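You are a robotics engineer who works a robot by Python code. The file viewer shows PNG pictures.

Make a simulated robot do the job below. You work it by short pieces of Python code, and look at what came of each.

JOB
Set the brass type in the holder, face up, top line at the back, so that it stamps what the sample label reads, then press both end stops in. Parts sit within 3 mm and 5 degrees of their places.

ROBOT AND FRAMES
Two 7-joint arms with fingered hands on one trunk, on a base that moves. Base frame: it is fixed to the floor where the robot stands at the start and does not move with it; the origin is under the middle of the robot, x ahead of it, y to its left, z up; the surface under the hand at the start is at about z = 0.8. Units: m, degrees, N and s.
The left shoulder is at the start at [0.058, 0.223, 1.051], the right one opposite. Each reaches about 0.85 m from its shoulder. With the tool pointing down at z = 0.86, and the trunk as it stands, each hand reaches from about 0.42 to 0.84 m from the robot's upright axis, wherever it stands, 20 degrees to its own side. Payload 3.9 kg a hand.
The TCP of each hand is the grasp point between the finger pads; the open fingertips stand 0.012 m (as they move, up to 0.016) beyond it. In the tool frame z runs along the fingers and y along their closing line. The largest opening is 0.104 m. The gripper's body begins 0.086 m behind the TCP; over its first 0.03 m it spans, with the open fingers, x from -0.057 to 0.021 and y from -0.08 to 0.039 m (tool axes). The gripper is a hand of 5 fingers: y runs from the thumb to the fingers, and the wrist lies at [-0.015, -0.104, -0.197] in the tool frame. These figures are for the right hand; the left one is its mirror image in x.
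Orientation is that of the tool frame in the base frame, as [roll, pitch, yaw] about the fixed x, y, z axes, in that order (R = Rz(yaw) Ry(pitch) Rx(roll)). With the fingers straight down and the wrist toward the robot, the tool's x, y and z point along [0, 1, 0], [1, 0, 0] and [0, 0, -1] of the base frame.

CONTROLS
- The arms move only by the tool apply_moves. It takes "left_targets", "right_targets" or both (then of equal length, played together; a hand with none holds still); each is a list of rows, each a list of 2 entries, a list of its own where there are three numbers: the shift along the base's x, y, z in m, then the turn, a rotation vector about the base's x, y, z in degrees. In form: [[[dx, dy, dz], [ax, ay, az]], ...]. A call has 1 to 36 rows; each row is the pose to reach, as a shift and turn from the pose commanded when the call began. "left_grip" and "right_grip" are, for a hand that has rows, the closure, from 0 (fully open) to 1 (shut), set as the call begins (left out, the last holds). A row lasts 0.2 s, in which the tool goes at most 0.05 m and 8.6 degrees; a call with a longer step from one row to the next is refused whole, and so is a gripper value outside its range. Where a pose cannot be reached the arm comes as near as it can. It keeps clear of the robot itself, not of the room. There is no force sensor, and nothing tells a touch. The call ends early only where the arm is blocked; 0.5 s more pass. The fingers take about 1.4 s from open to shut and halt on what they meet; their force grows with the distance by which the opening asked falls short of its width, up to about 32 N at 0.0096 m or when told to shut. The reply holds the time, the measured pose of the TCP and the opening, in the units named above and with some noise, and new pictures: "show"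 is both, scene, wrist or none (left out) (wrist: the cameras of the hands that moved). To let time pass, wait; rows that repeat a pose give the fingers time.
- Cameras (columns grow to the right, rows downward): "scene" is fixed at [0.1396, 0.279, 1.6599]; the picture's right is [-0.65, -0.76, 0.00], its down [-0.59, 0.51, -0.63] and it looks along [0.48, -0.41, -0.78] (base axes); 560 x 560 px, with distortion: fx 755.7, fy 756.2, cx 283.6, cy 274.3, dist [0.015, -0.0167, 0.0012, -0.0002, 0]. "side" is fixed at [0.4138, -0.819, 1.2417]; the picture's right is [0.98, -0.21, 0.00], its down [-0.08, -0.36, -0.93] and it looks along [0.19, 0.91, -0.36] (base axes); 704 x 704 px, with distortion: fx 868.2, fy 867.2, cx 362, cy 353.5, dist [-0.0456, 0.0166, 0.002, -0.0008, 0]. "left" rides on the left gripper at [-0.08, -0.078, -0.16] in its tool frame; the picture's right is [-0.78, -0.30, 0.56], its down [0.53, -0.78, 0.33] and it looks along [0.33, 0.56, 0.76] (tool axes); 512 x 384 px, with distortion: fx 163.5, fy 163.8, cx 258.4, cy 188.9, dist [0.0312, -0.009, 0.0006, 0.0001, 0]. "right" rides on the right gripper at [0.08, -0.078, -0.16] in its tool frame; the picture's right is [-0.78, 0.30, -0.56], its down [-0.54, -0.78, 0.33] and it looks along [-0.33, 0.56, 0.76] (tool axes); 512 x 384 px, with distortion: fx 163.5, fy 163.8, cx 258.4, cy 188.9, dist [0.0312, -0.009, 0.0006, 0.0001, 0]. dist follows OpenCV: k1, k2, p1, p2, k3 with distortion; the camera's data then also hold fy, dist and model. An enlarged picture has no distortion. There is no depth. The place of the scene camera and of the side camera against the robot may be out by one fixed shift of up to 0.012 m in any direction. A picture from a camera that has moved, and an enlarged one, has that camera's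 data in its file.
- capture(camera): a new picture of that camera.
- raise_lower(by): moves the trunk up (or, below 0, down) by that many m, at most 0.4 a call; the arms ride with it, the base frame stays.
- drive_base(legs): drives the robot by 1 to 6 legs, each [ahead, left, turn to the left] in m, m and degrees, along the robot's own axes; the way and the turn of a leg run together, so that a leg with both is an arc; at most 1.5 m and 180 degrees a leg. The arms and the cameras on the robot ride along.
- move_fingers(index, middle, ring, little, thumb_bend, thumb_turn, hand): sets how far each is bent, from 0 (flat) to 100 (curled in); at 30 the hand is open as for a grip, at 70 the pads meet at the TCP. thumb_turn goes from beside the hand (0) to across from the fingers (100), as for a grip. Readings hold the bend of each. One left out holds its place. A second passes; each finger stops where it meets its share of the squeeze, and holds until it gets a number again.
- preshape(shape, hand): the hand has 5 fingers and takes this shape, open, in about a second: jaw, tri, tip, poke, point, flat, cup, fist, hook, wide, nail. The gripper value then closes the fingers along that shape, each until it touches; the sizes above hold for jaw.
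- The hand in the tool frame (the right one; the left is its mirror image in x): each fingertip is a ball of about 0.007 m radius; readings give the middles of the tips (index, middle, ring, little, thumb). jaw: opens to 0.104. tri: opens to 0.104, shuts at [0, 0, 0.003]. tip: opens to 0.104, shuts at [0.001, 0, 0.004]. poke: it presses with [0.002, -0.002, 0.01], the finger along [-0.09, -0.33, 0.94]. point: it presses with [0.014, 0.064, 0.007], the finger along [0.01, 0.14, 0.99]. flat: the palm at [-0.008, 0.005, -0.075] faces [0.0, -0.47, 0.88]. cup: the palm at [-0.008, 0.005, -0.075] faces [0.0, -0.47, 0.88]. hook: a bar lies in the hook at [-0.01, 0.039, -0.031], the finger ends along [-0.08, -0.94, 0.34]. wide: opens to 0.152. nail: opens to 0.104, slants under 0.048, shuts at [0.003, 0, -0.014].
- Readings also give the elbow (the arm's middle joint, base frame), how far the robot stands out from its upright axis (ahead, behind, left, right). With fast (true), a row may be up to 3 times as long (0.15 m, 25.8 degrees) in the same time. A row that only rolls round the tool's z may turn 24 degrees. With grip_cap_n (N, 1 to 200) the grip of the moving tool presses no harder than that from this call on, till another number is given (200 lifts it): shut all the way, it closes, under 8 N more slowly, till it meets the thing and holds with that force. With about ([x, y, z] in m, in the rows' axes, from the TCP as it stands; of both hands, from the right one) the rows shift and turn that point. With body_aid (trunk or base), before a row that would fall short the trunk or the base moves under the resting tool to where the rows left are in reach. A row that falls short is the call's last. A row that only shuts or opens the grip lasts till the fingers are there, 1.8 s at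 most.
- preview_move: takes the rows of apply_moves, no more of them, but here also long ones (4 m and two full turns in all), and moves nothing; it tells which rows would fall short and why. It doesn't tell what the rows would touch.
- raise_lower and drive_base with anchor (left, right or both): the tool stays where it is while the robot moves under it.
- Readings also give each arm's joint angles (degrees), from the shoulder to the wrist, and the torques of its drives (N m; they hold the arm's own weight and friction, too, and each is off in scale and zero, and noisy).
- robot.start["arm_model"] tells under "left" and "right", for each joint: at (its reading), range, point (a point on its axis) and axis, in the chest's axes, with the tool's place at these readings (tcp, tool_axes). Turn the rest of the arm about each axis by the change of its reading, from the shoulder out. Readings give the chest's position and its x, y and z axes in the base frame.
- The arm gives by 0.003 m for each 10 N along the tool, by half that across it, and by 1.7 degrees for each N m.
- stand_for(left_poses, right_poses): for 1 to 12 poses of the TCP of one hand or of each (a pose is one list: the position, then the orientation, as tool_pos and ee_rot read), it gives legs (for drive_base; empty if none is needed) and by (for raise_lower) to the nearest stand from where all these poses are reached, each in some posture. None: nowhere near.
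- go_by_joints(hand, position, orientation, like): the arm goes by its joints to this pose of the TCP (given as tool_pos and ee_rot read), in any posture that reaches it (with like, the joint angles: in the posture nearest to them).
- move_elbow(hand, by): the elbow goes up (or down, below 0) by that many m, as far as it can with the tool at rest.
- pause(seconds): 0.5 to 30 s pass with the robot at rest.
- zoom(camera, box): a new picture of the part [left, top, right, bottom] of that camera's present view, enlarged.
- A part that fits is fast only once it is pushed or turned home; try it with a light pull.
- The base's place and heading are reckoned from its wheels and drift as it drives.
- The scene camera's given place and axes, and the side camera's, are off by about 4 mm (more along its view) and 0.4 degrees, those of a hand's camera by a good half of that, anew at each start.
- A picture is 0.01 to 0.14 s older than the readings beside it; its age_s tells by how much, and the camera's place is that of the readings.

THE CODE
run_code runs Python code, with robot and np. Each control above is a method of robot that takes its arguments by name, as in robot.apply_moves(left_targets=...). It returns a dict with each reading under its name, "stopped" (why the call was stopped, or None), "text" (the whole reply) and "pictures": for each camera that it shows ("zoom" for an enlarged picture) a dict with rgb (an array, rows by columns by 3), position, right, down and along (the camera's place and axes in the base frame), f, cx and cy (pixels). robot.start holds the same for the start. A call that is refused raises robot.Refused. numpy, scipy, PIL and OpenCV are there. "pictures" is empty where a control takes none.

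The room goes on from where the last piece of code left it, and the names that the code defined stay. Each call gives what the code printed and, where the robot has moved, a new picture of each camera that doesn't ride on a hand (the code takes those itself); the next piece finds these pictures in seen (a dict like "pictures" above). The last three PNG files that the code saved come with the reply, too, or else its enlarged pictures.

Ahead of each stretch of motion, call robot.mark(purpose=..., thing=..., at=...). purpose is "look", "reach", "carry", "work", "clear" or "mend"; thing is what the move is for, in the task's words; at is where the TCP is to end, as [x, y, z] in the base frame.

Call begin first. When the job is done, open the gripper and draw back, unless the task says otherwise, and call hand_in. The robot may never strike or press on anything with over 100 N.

Request:
begin()

```text
The code runs in /workdir/runs/start0.
time_s: 0.0
left_tool_pos: [0.5433, 0.2169, 1.1223]
left_ee_rot: [-180.0, -0.2, 90.1]
left_width: 0.1034
left_shape: jaw
left_bend: [30.0, 30.0, 30.0, 30.0, 30.0, 97.0]
left_fingertips: [[-0.0057, 0.0582, 0.0032], [0.0107, 0.0592, 0.0038], [0.0283, 0.0594, 0.0001], [0.0431, 0.0573, -0.0193], [-0.0003, -0.0588, 0.0021]]
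left_joint angles: [105.2, 35.4, -42.8, 95.0, 63.5, -116.7, 42.2]
left_joint torques: [15.13, 0.11, 5.79, 0.32, -0.37, 0.68, 0.06]
left_elbow: [0.3327, 0.4005, 1.092]
right_tool_pos: [0.44, -0.212, 1.0752]
right_ee_rot: [179.9, 0.2, 89.9]
right_width: 0.1035
right_shape: jaw
right_bend: [30.0, 30.0, 30.0, 30.0, 30.0, 97.0]
right_fingertips: [[0.006, 0.0585, 0.0033], [-0.0109, 0.0588, 0.0037], [-0.028, 0.0593, -0.0008], [-0.0431, 0.0562, -0.0188], [0.0005, -0.059, 0.0021]]
right_joint angles: [104.5, 48.4, -45.8, 121.1, -100.1, 116.2, -118.0]
right_joint torques: [11.47, -0.19, 4.32, -1.5, -0.53, -0.52, 0.2]
right_elbow: [0.2825, -0.4584, 1.0862]
trunk travel left (down, up): [-0.175, 0.216]
robot x, y, heading: [-0.0011, 0.0002, 0.1]
stands out: [0.62, 0.417, 0.482, 0.536]
chest position: [0.0309, 0.0006, 1.0582]
chest axes: [[0.9837, 0.0, -0.1797], [0.0, 1.0, 0.0002], [0.1797, -0.0002, 0.9837]]
at 0 s; pictures: scene, side
```

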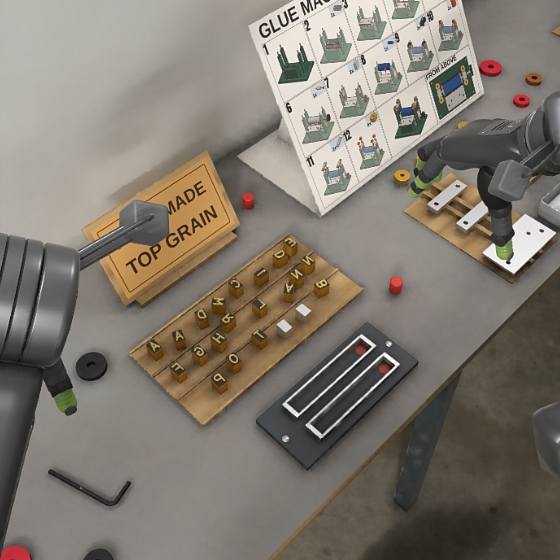

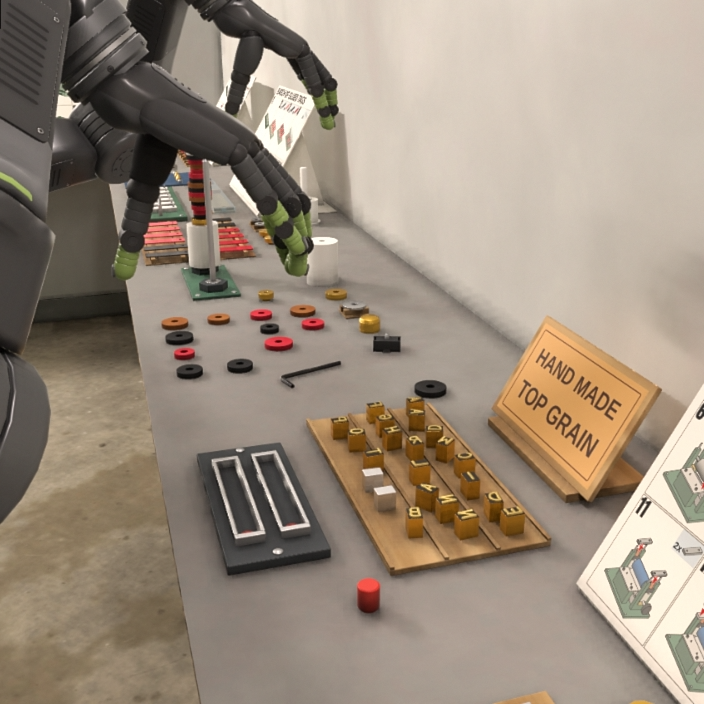

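```python
import pickle
from PIL import Image
print(robot.start.keys())
for k,v in robot.start.items():
    if k not in('pictures','text'): print(k,v)
print({k:{a:b for a,b in v.items() if a!='rgb'} for k,v in robot.start['pictures'].items()})
z1=robot.zoom(camera='scene',box=[120,220,380,440])
z2=robot.zoom(camera='scene',box=[240,300,440,480])
z3=robot.zoom(camera='side',box=[290,370,570,590])
```

```text
dict_keys(['stopped', 'text', 'time_s', 'left_tool_pos', 'left_ee_rot', 'left_width', 'left_shape', 'left_bend', 'left_fingertips', 'left_joint angles', 'left_joint torques', 'left_elbow', 'right_tool_pos', 'right_ee_rot', 'right_width', 'right_shape', 'right_bend', 'right_fingertips', 'right_joint angles', 'right_joint torques', 'right_elbow', 'trunk travel left (down, up)', 'robot x, y, heading', 'stands out', 'chest position', 'chest axes', 'pictures', 'arm_model'])
stopped None
time_s 0.0
left_tool_pos [0.5433, 0.2169, 1.1223]
left_ee_rot [-180.0, -0.2, 90.1]
left_width 0.1034
left_shape jaw
left_bend [30.0, 30.0, 30.0, 30.0, 30.0, 97.0]
left_fingertips [[-0.0057, 0.0582, 0.0032], [0.0107, 0.0592, 0.0038], [0.0283, 0.0594, 0.0001], [0.0431, 0.0573, -0.0193], [-0.0003, -0.0588, 0.0021]]
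left_joint angles [105.2, 35.4, -42.8, 95.0, 63.5, -116.7, 42.2]
left_joint torques [15.13, 0.11, 5.79, 0.32, -0.37, 0.68, 0.06]
left_elbow [0.3327, 0.4005, 1.092]
right_tool_pos [0.44, -0.212, 1.0752]
right_ee_rot [179.9, 0.2, 89.9]
right_width 0.1035
right_shape jaw
right_bend [30.0, 30.0, 30.0, 30.0, 30.0, 97.0]
right_fingertips [[0.006, 0.0585, 0.0033], [-0.0109, 0.0588, 0.0037], [-0.028, 0.0593, -0.0008], [-0.0431, 0.0562, -0.0188], [0.0005, -0.059, 0.0021]]
right_joint angles [104.5, 48.4, -45.8, 121.1, -100.1, 116.2, -118.0]
right_joint torques [11.47, -0.19, 4.32, -1.5, -0.53, -0.52, 0.2]
right_elbow [0.2825, -0.4584, 1.0862]
trunk travel left (down, up) [-0.175, 0.216]
robot x, y, heading [-0.0011, 0.0002, 0.1]
stands out [0.62, 0.417, 0.482, 0.536]
chest position [0.0309, 0.0006, 1.0582]
chest axes [[0.9837, 0.0, -0.1797], [0.0, 1.0, 0.0002], [0.1797, -0.0002, 0.9837]]
arm_model {'left': {'at': [105.16, 35.4, -42.77, 95.02, 63.54, -116.73, 42.25], 'range': [[-66.0, 170.0], [-23.0, 147.0], [-147.0, 147.0], [2.0, 144.0], [-164.0, 164.0], [-115.0, 115.0], [-172.0, 172.0]], 'point': [[0.0262, 0.1537, -0.0026], [0.0262, 0.2232, -0.0026], [0.1032, 0.2802, 0.0194], [0.2865, 0.4019, 0.0869], [0.3129, 0.3543, 0.1694], [0.335, 0.2305, 0.3321], [0.3759, 0.2306, 0.2954]], 'axis': [[0.0, -1.0, 0.0002], [-0.2744, 0.0002, 0.9616], [-0.7839, -0.5793, -0.2236], [0.5952, -0.5985, -0.5362], [-0.1075, 0.6019, -0.7913], [-0.4477, -0.7399, -0.502], [-0.7445, -0.0025, 0.6677]], 'slides': [False, False, False, False, False, False, False], 'tcp': [0.4755, 0.2161, 0.1587], 'tool_axes': [[-0.0016, 1.0, 0.002], [0.9812, 0.0012, 0.1928], [0.1927, 0.0023, -0.9812]]}, 'right': {'at': [104.49, 48.38, -45.78, 121.14, -100.06, 116.19, -118.0], 'range': [[-66.0, 170.0], [-23.0, 147.0], [-147.0,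 147.0], [2.0, 144.0], [-164.0, 164.0], [-115.0, 115.0], [-172.0, 172.0]], 'point': [[0.0262, -0.1533, -0.0025], [0.0262, -0.2229, -0.0025], [0.0892, -0.2963, 0.0147], [0.2428, -0.4582, 0.0711], [0.2527, -0.3892, 0.1411], [0.2433, -0.226, 0.2658], [0.2842, -0.2261, 0.229]], 'axis': [[0.0, -1.0, 0.0002], [0.2632, -0.0002, -0.9647], [0.6408, -0.7475, 0.1749], [-0.6916, -0.4631, 0.5543], [-0.046, 0.7941, 0.606], [-0.5889, 0.4685, -0.6585], [0.7443, -0.0031, -0.6678]], 'slides': [False, False, False, False, False, False, False], 'tcp': [0.3838, -0.2117, 0.0923], 'tool_axes': [[0.0015, 1.0, -0.0029], [0.9813, -0.0009, 0.1925], [0.1925, -0.0031, -0.9813]]}}
{'scene': {'position': array([0.1396, 0.279 , 1.6599]), 'right': array([-0.6482, -0.7615,  0.    ]), 'down': array([-0.5935,  0.5052, -0.6265]), 'along': array([ 0.4771, -0.4061, -0.7794]), 'f': 755.7, 'cx': 283.6, 'cy': 274.3, 'fy': 756.2, 'dist': array([ 0.015 , -0.0167,  0.0012, -0.0002,  0.    ]), 'model': 'radial', 'age_s': 0.109}, 'right': {'position': array([ 0.3621, -0.1322,  1.2351]), 'right': array([ 0.2969, -0.775 ,  0.5578]), 'down': array([-0.7768, -0.5357, -0.3309]), 'along': array([ 0.5553, -0.3351, -0.7612]), 'f': 163.5, 'cx': 258.4, 'cy': 188.9, 'fy': 163.8, 'dist': array([ 0.0312, -0.009 ,  0.0006,  0.0001,  0.    ]), 'model': 'radial', 'age_s': 0.028}, 'left': {'position': array([0.4653, 0.133 , 1.2833]), 'right': array([-0.2946, -0.7755, -0.5584]), 'down': array([-0.7781,  0.5339, -0.3309]), 'along': array([ 0.5547,  0.3371, -0.7607]), 'f': 163.5, 'cx': 258.4, 'cy': 188.9, 'fy': 163.8, 'dist': array([ 0.0312, -0.009 ,  0.0006,  0.0001,  0.    ]), 'model': 'radial', 'age_s': 0.049}, 'side': {'position': array([ 0.4138, -0.819 ,  1.2417]), 'right': array([ 0.9782, -0.2078,  0.    ]), 'down': array([-0.0758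, -0.3569, -0.9311]), 'along': array([ 0.1935,  0.9107, -0.3648]), 'f': 868.2, 'cx': 362.0, 'cy': 353.5, 'fy': 867.2, 'dist': array([-0.0456,  0.0166,  0.002 , -0.0008,  0.    ]), 'model': 'radial', 'age_s': 0.095}}
at 0 s; pictures: 002_zoom.png, 003_zoom.png, 004_zoom.png
```

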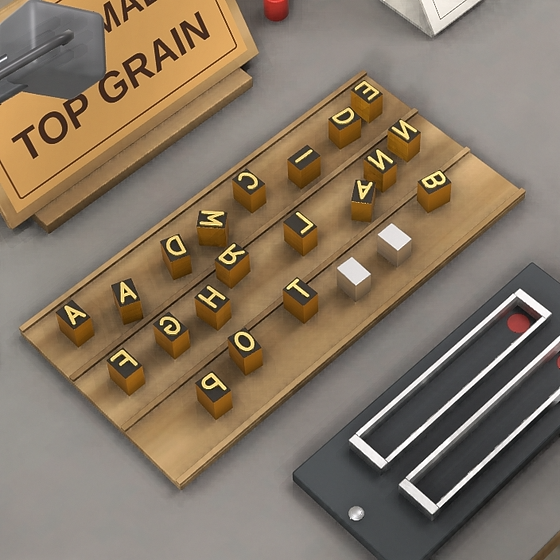

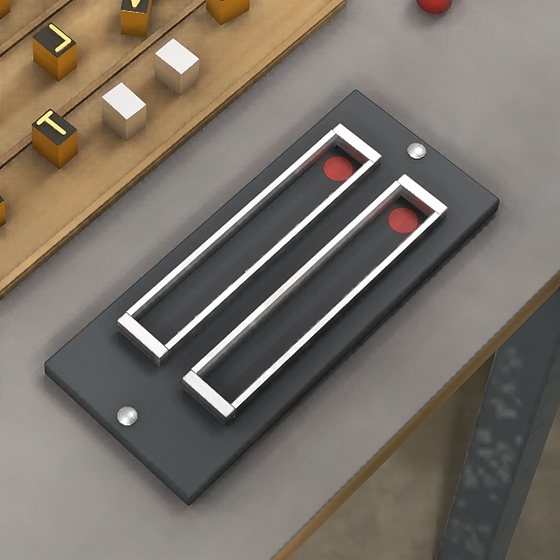

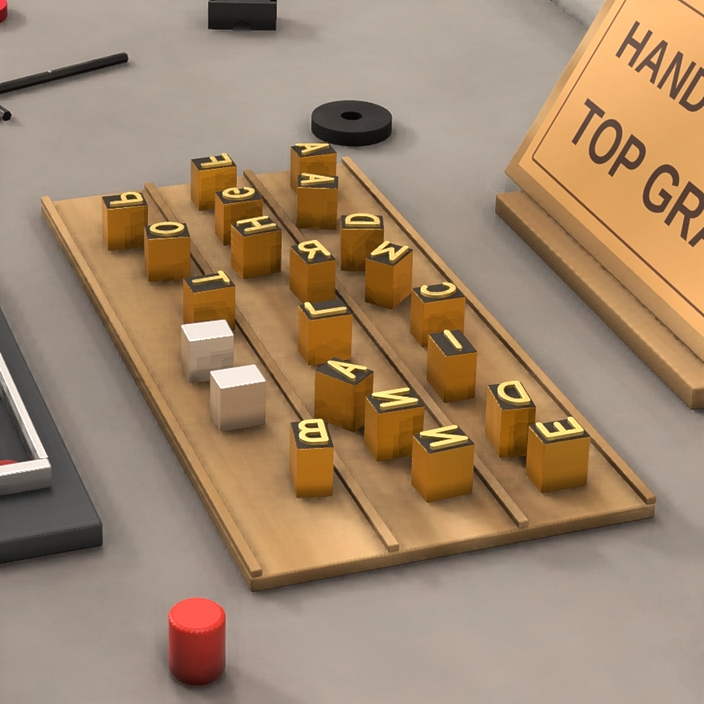

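```python
z1=robot.zoom(camera='scene',box=[325,315,420,410])
z2=robot.zoom(camera='side',box=[190,430,340,580])
z3=robot.zoom(camera='scene',box=[260,370,355,465])
```

```text
at 0 s; pictures: 005_zoom.png, 006_zoom.png, 007_zoom.png
```

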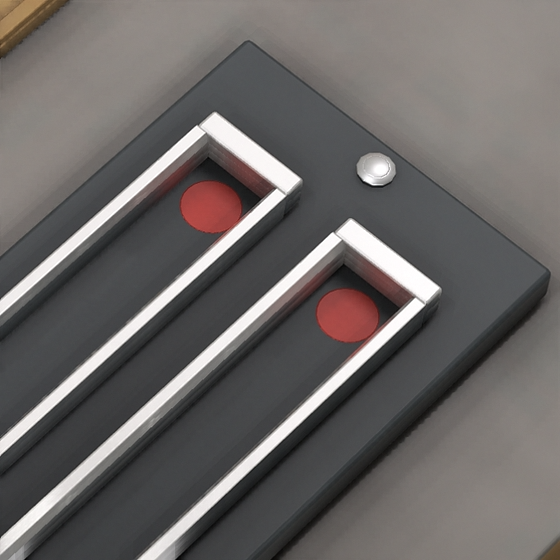

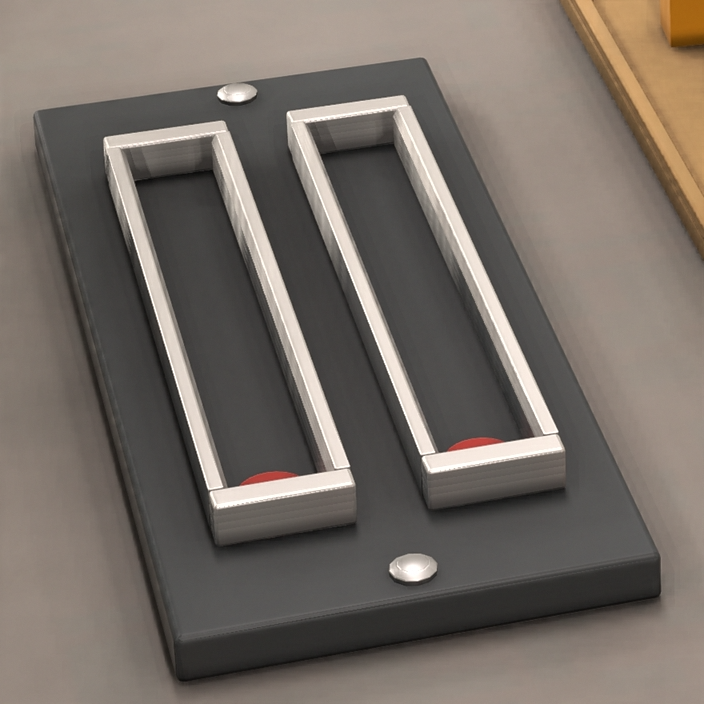

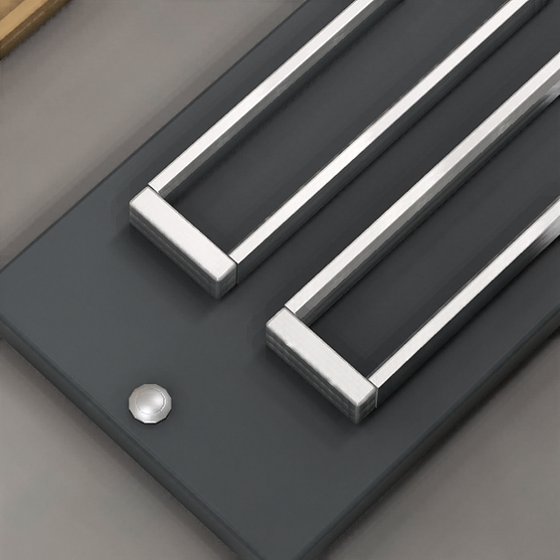

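```python
import cv2
def cam(p):
    return p
def ray(p,uv):
    uv=np.array(uv,float).reshape(-1,2)
    f=p['f']; fy=p.get('fy',f)
    if 'dist' in p and p['dist'] is not None and np.any(np.array(p['dist'])!=0):
        K=np.array([[f,0,p['cx']],[0,fy,p['cy']],[0,0,1]])
        n=cv2.undistortPoints(uv.reshape(-1,1,2),K,np.array(p['dist'],float)).reshape(-1,2)
    else:
        n=np.c_[(uv[:,0]-p['cx'])/f,(uv[:,1]-p['cy'])/fy]
    d=n[:,:1]*p['right']+n[:,1:]*p['down']+p['along']
    return d/np.linalg.norm(d,axis=1,keepdims=True)
def proj(p,X):
    X=np.array(X,float).reshape(-1,3)-p['position']
    x=X@p['right'];y=X@p['down'];z=X@p['along']
    x=x/z;y=y/z
    if 'dist' in p and p['dist'] is not None:
        k1,k2,p1,p2,k3=p['dist']
        r2=x*x+y*y
        s=1+k1*r2+k2*r2*r2+k3*r2**3
        x,y=x*s+2*p1*x*y+p2*(r2+2*x*x), y*s+p1*(r2+2*y*y)+2*p2*x*y
    return np.c_[x*p['f']+p['cx'],y*p.get('fy',p['f'])+p['cy']]
def onz(p,uv,z):
    d=ray(p,uv);t=(z-p['position'][2])/d[:,2]
    return p['position']+d*t[:,None]
def tri(pairs):
    A=np.zeros((3,3));b=np.zeros(3);ds=[]
    for p,uv in pairs:
        d=ray(p,uv)[0];M=np.eye(3)-np.outer(d,d);A+=M;b+=M@p['position'];ds.append((M,p['position']))
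    X=np.linalg.solve(A,b)
    return X,[float(np.linalg.norm(M@(X-c))) for M,c in ds]
np.set_printoptions(precision=4,suppress=True,linewidth=160)
A=z1['pictures']['zoom'];B=z2['pictures']['zoom'];C=z3['pictures']['zoom']
print({a:b for a,b in A.items() if a!='rgb'})
for n,pr in dict(screwR=[(A,(376,168)),(B,(413,566))],screwL=[(C,(150,402)),(B,(237,92))],
  plateBR=[(A,(248,41)),(B,(659,555))],plateFR=[(A,(549,273)),(B,(177,640))],
  backch_BR=[(A,(213,113)),(B,(564,447))],backch_FR=[(A,(302,180)),(B,(427,468))],
  frontch_BR=[(A,(351,219)),(B,(355,482))],frontch_FR=[(A,(440,289)),(B,(214,505))],
  backch_BL=[(C,(130,201)),(B,(405,96))],backch_FL=[(C,(218,280)),(B,(287,111))],
  frontch_BL=[(C,(267,323)),(B,(223,121))],frontch_FL=[(C,(358,405)),(B,(104,136))],
  ).items():
    print(n,*tri(pr))
```

```text
{'position': array([0.1396, 0.279 , 1.6599]), 'right': array([-0.6482, -0.7615,  0.    ]), 'down': array([-0.5935,  0.5052, -0.6265]), 'along': array([ 0.4771, -0.4061, -0.7794]), 'f': 4454.7, 'cx': -243.9, 'cy': -239.1, 'age_s': 0.109}
screwR [ 0.4746 -0.1911  0.8156] [0.0006855207383958328, 0.0006855207383959288]
screwL [0.4587 0.0032 0.8148] [0.0013388673450863314, 0.0013388673450864706]
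plateBR [ 0.5194 -0.1946  0.8139] [0.0005977010710121331, 0.0005977010710121309]
plateFR [ 0.4309 -0.2019  0.8132] [0.0005210563066861309, 0.0005210563066859677]
backch_BR [ 0.506  -0.1694  0.8231] [0.0007284636361186768, 0.0007284636361185231]
backch_FR [ 0.4799 -0.1718  0.8235] [0.0007382957186322063, 0.0007382957186322156]
frontch_BR [ 0.466  -0.1731  0.823 ] [0.00040720432579734536, 0.0004072043257972297]
frontch_FR [ 0.4401 -0.1751  0.8229] [0.0006759464737466108, 0.0006759464737465805]
backch_BL [ 0.4939 -0.0212  0.8225] [0.0012594976851279928, 0.0012594976851282441]
backch_FL [ 0.4678 -0.0232  0.8226] [0.001242242589367216, 0.0012422425893672798]
frontch_BL [ 0.4538 -0.0245  0.8224] [0.0012611853373637274, 0.0012611853373638159]
frontch_FL [ 0.4279 -0.0264  0.8225] [0.0010887019438265175, 0.0010887019438263717]
at 0 s; pictures: none, as the robot has not moved
```

```python
SZ=[]
for box in ([135,305,230,400],[190,265,285,360],[245,225,340,320],[200,310,295,405],[255,275,350,370]):
    SZ.append(robot.zoom(camera='scene',box=box)['pictures']['zoom'])
DZ=[]
for box in ([320,380,440,500],[350,420,470,540],[415,440,535,560],[385,390,505,510]):
    DZ.append(robot.zoom(camera='side',box=box)['pictures']['zoom'])
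def save(img,name,s=1):
    im=Image.fromarray(np.ascontiguousarray(img).astype(np.uint8))
    if s!=1: im=im.resize((int(im.width*s),int(im.height*s)),Image.BICUBIC)
    im.save(name)
save(np.hstack([SZ[0]['rgb'],SZ[1]['rgb'],SZ[2]['rgb']]),'a.png')
save(np.hstack([DZ[0]['rgb'],DZ[2]['rgb']]),'b.png')
```

```text
at 0 s; pictures: a.png, b.png
```

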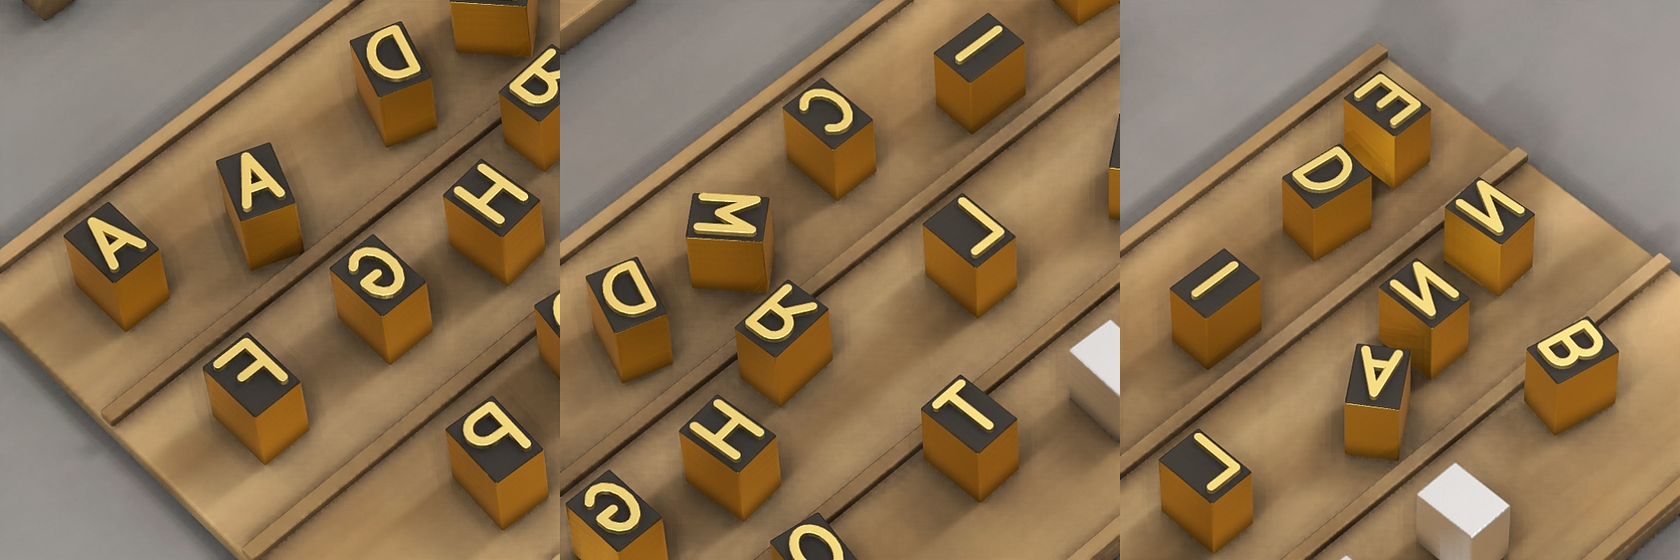

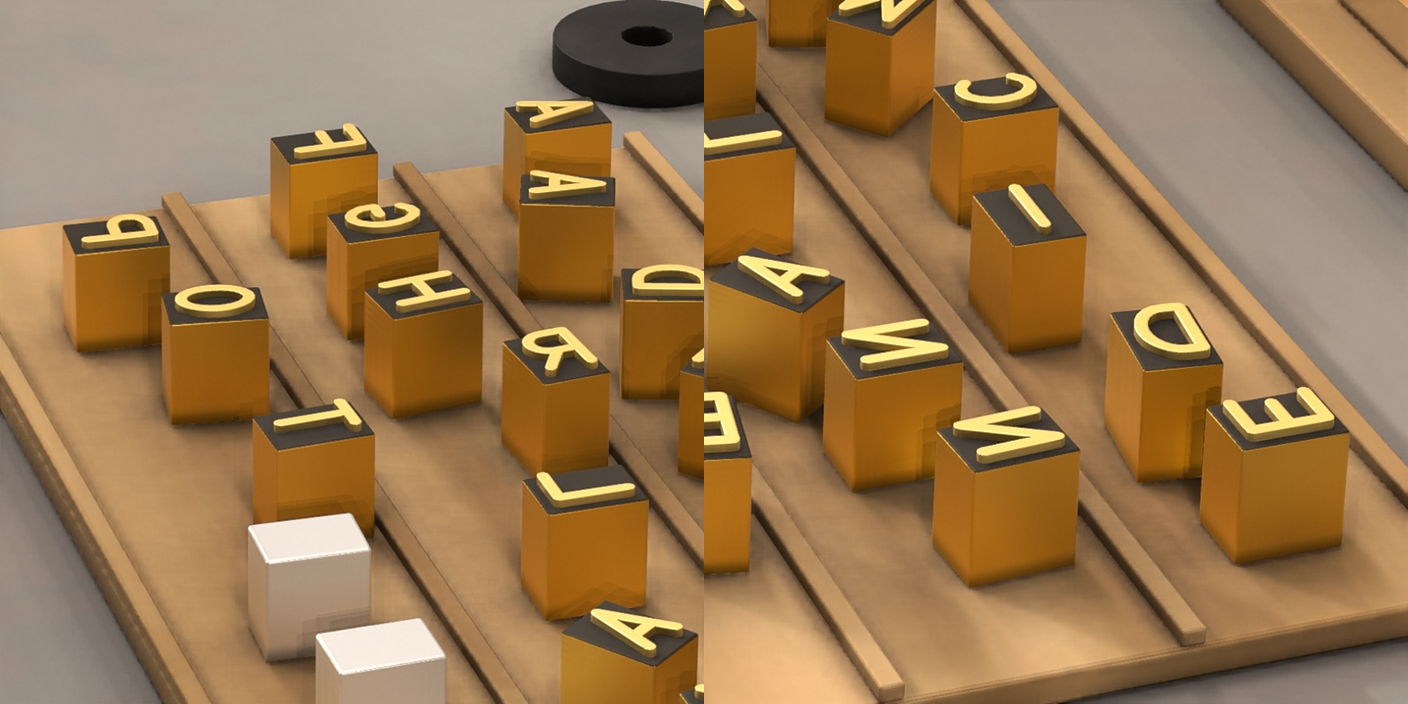

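```python
for n,pr in dict(
 E_top_corner_FR=[(SZ[2],(1430-1120,117)),(DZ[2],(1241-704,450))],
 N2_top_FR=[(SZ[2],(1534-1120,216)),(DZ[2],(974-704,472))],
 N2_top_BR=[(SZ[2],(1481-1120,177)),(DZ[2],(1080-704,451))],
 N2_bot_FR=[(SZ[2],(1532-1120,265)),(DZ[2],(972-704,586))],
 F_top_FR=[(SZ[0],(293,377)),(DZ[0],(291,166))],
 P_top_FL=[(SZ[0],(498,481)),(DZ[0],(64,224))],
 P_bot_FR=[(SZ[0],(547,488)),(DZ[0],(78,351))],
 ).items():
    print(n,*tri(pr))
def rect(ps,z,x0,x1,y0,y1,res=0.0002):
    # image: up=+x, left=+y
    xs=np.arange(x1,x0,-res);ys=np.arange(y1,y0,-res)
    X,Y=np.meshgrid(xs,ys,indexing='ij')
    P=np.c_[X.ravel(),Y.ravel(),np.full(X.size,z)]
    out=np.zeros(X.shape+(3,),np.float32);W=np.zeros(X.shape,np.float32)
    for p in ps:
        uv=proj(p,P).reshape(X.shape+(2,)).astype(np.float32)
        h,w=p['rgb'].shape[:2]
        m=np.minimum(np.minimum(uv[...,0],w-1-uv[...,0]),np.minimum(uv[...,1],h-1-uv[...,1]))
        im=cv2.remap(p['rgb'],uv[...,0],uv[...,1],cv2.INTER_CUBIC)
        sel=(m>W)
        out[sel]=im[sel];W[sel]=m[sel]
    return out.astype(np.uint8)
R=rect(SZ,0.8275,0.52,0.68,-0.24,0.06)
save(R,'a.png')
```

```text
E_top_corner_FR [ 0.675  -0.2038  0.8308] [0.0005799104393008306, 0.0005799104393006594]
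N2_top_FR [ 0.634  -0.2018  0.8313] [0.0009622143886099332, 0.0009622143886097248]
N2_top_BR [ 0.6513 -0.2     0.8317] [0.001037151594574915, 0.0010371515945750366]
N2_bot_FR [ 0.6344 -0.2023  0.8117] [0.0009856746145048582, 0.0009856746145048344]
F_top_FR [0.6081 0.0439 0.8305] [0.002569515266373583, 0.002569515266373425]
P_top_FL [0.5599 0.0258 0.8309] [0.0014662401413065376, 0.0014662401413063682]
P_bot_FR [0.5606 0.0128 0.8113] [0.0022651304931771985, 0.0022651304931772115]
at 0 s; pictures: a.png
```

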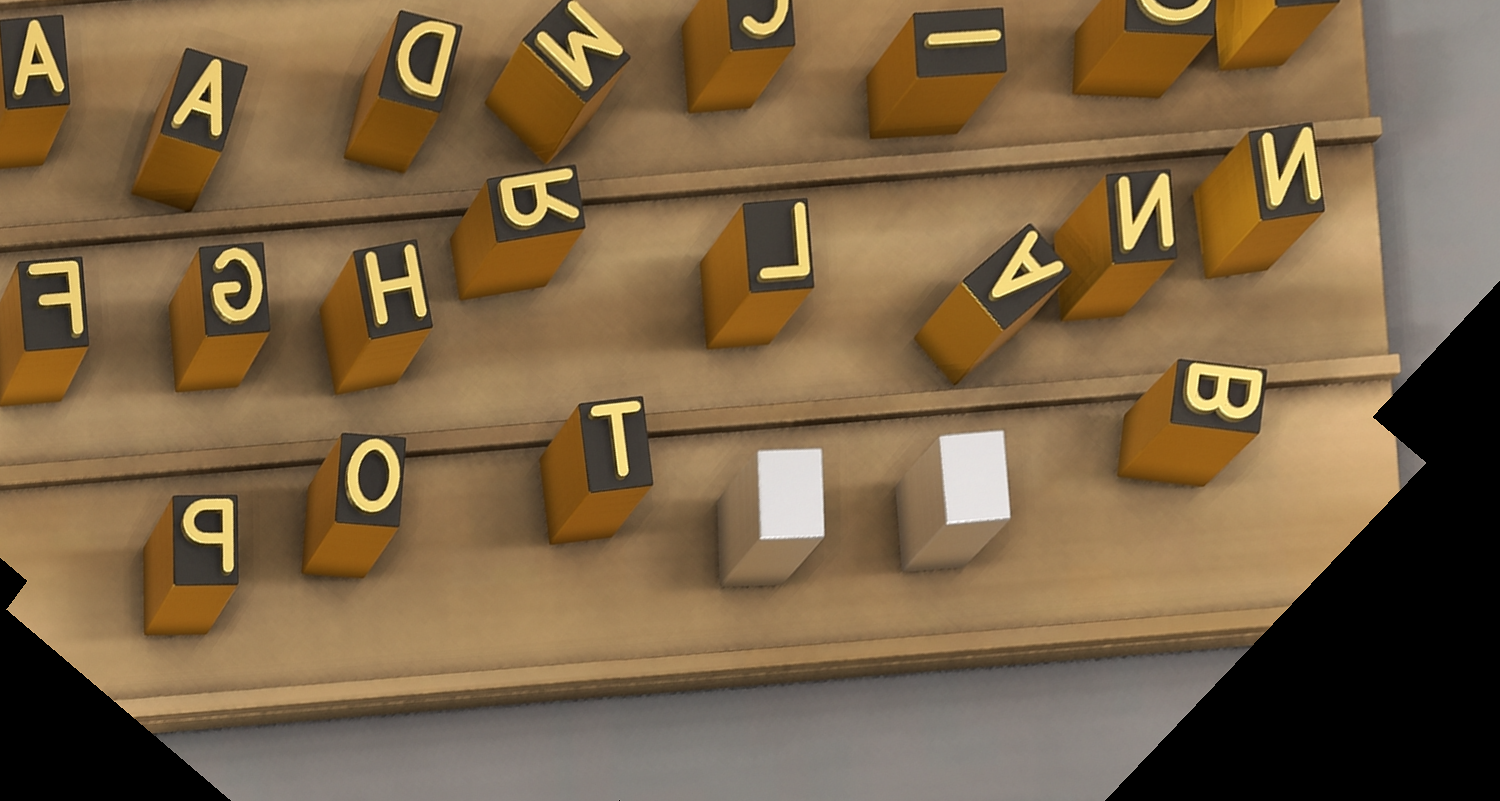

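```python
for box in ([120,300,215,395],[160,330,255,425],[250,215,345,310],[200,250,295,345]):
    SZ.append(robot.zoom(camera='scene',box=box)['pictures']['zoom'])
HZ=[A,C]
for box in ([290,340,385,435],[310,350,405,445],[270,350,365,445]):
    HZ.append(robot.zoom(camera='scene',box=box)['pictures']['zoom'])
R=rect(SZ,0.831,0.54,0.71,-0.23,0.09)
save(R,'a.png')
R2=rect(HZ,0.823,0.415,0.52,-0.19,-0.01,res=0.000125)
save(R2,'b.png')
R3=rect([B],0.823,0.415,0.52,-0.19,-0.01,res=0.000125)
save(R3,'c.png')
```

```text
at 0 s; pictures: a.png, b.png, c.png
```

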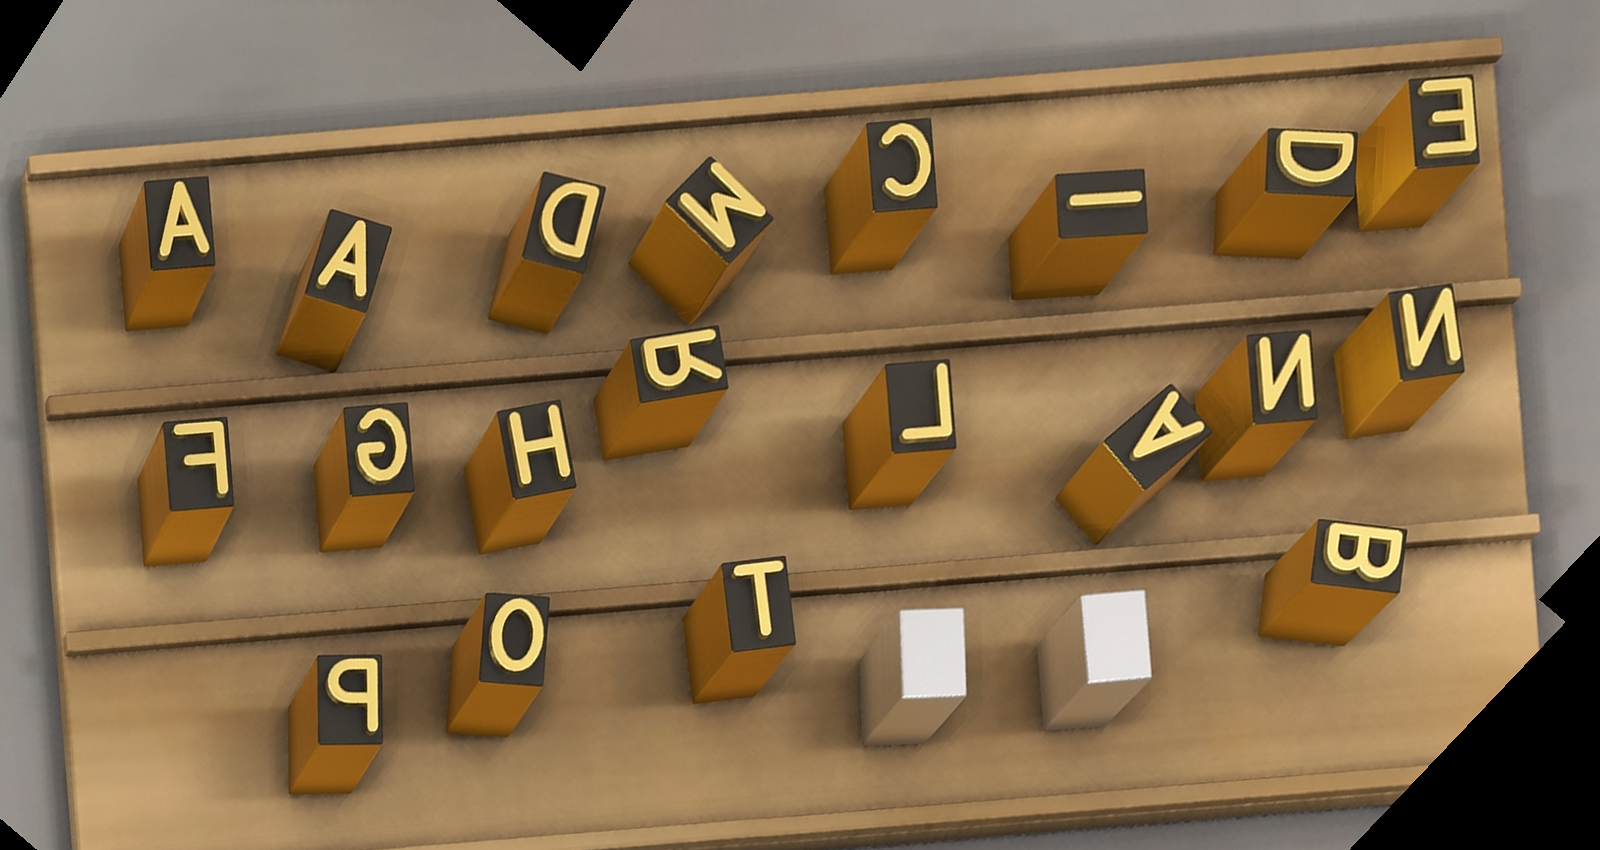

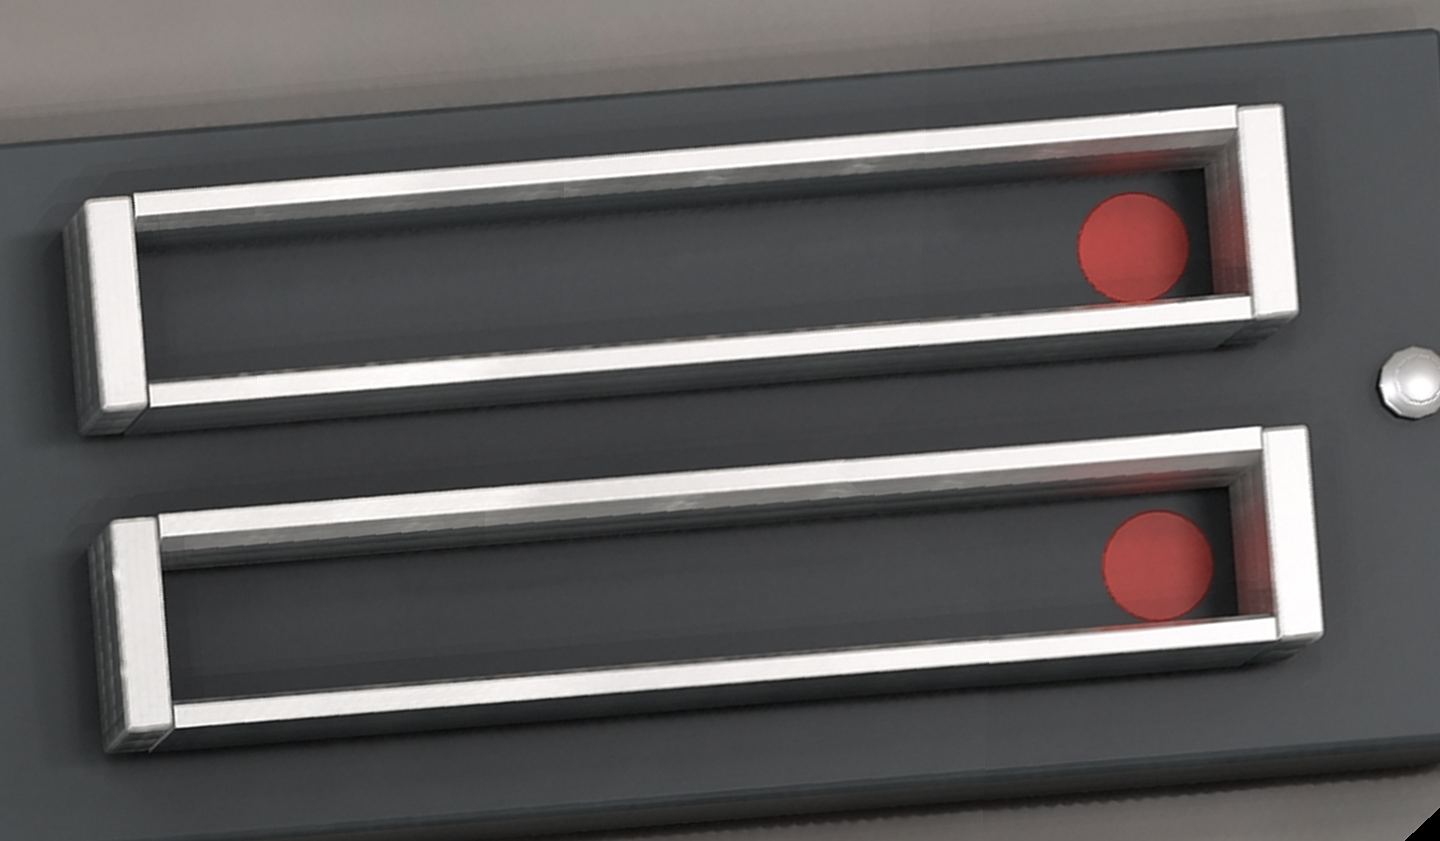

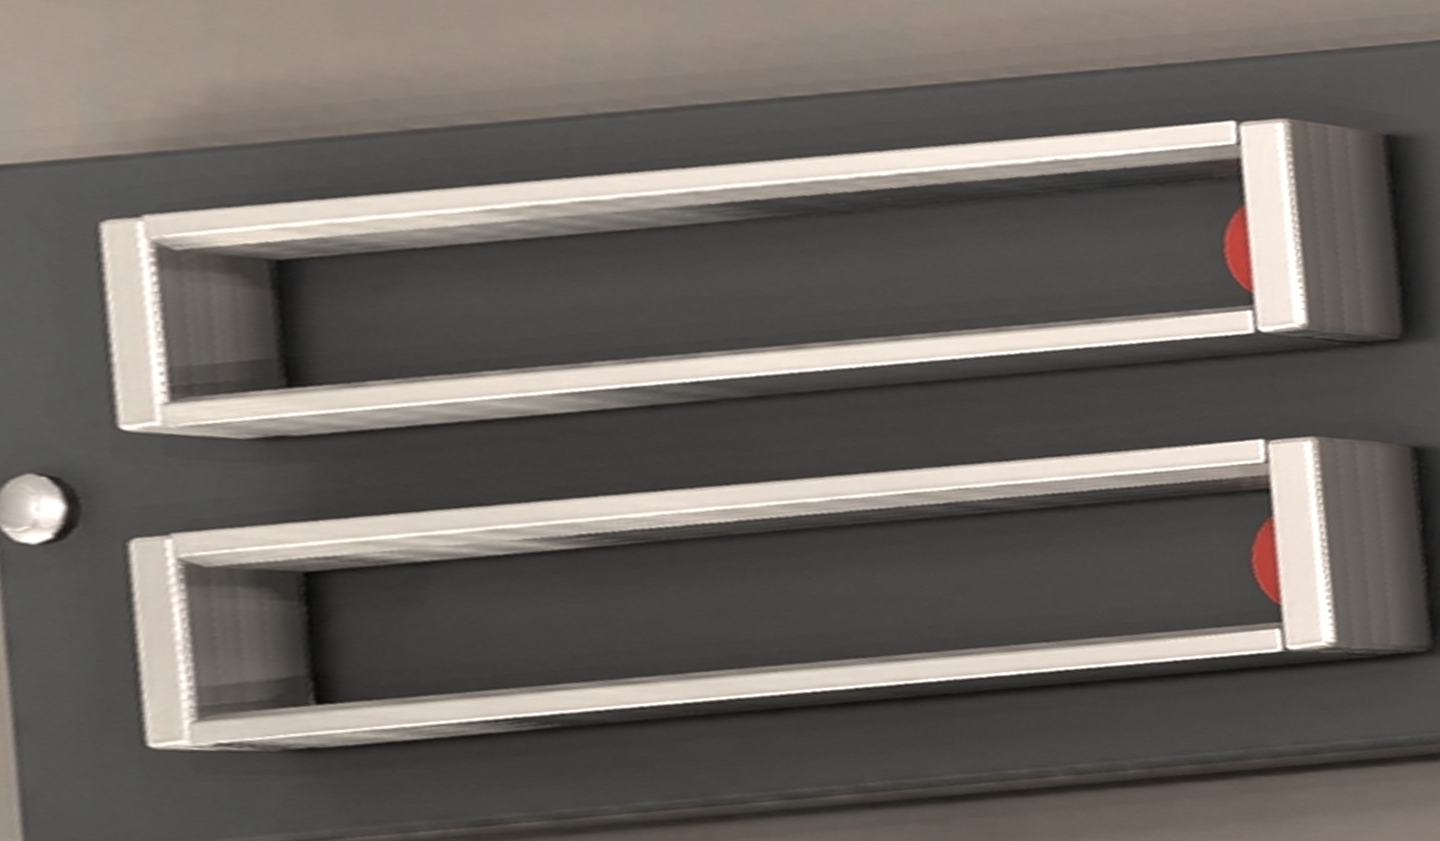

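```python
S1=robot.zoom(camera='scene',box=[350,240,443,333])['pictures']['zoom']
S2=robot.zoom(camera='scene',box=[202,155,295,248])['pictures']['zoom']
S1d=robot.zoom(camera='side',box=[310,537,427,654])['pictures']['zoom']
save(np.hstack([S1['rgb'],S2['rgb'],cv2.resize(S1d['rgb'],(560,560))]),'a.png')
save(rect(SZ,0.831,0.645,0.70,-0.09,-0.01,res=0.00008),'b.png')
cr=robot.capture(camera='right')['pictures']['right'];cl=robot.capture(camera='left')['pictures']['left']
save(np.hstack([cl['rgb'],cr['rgb']]),'c.png',1.6)
```

```text
at 0 s; pictures: a.png, b.png, c.png
```

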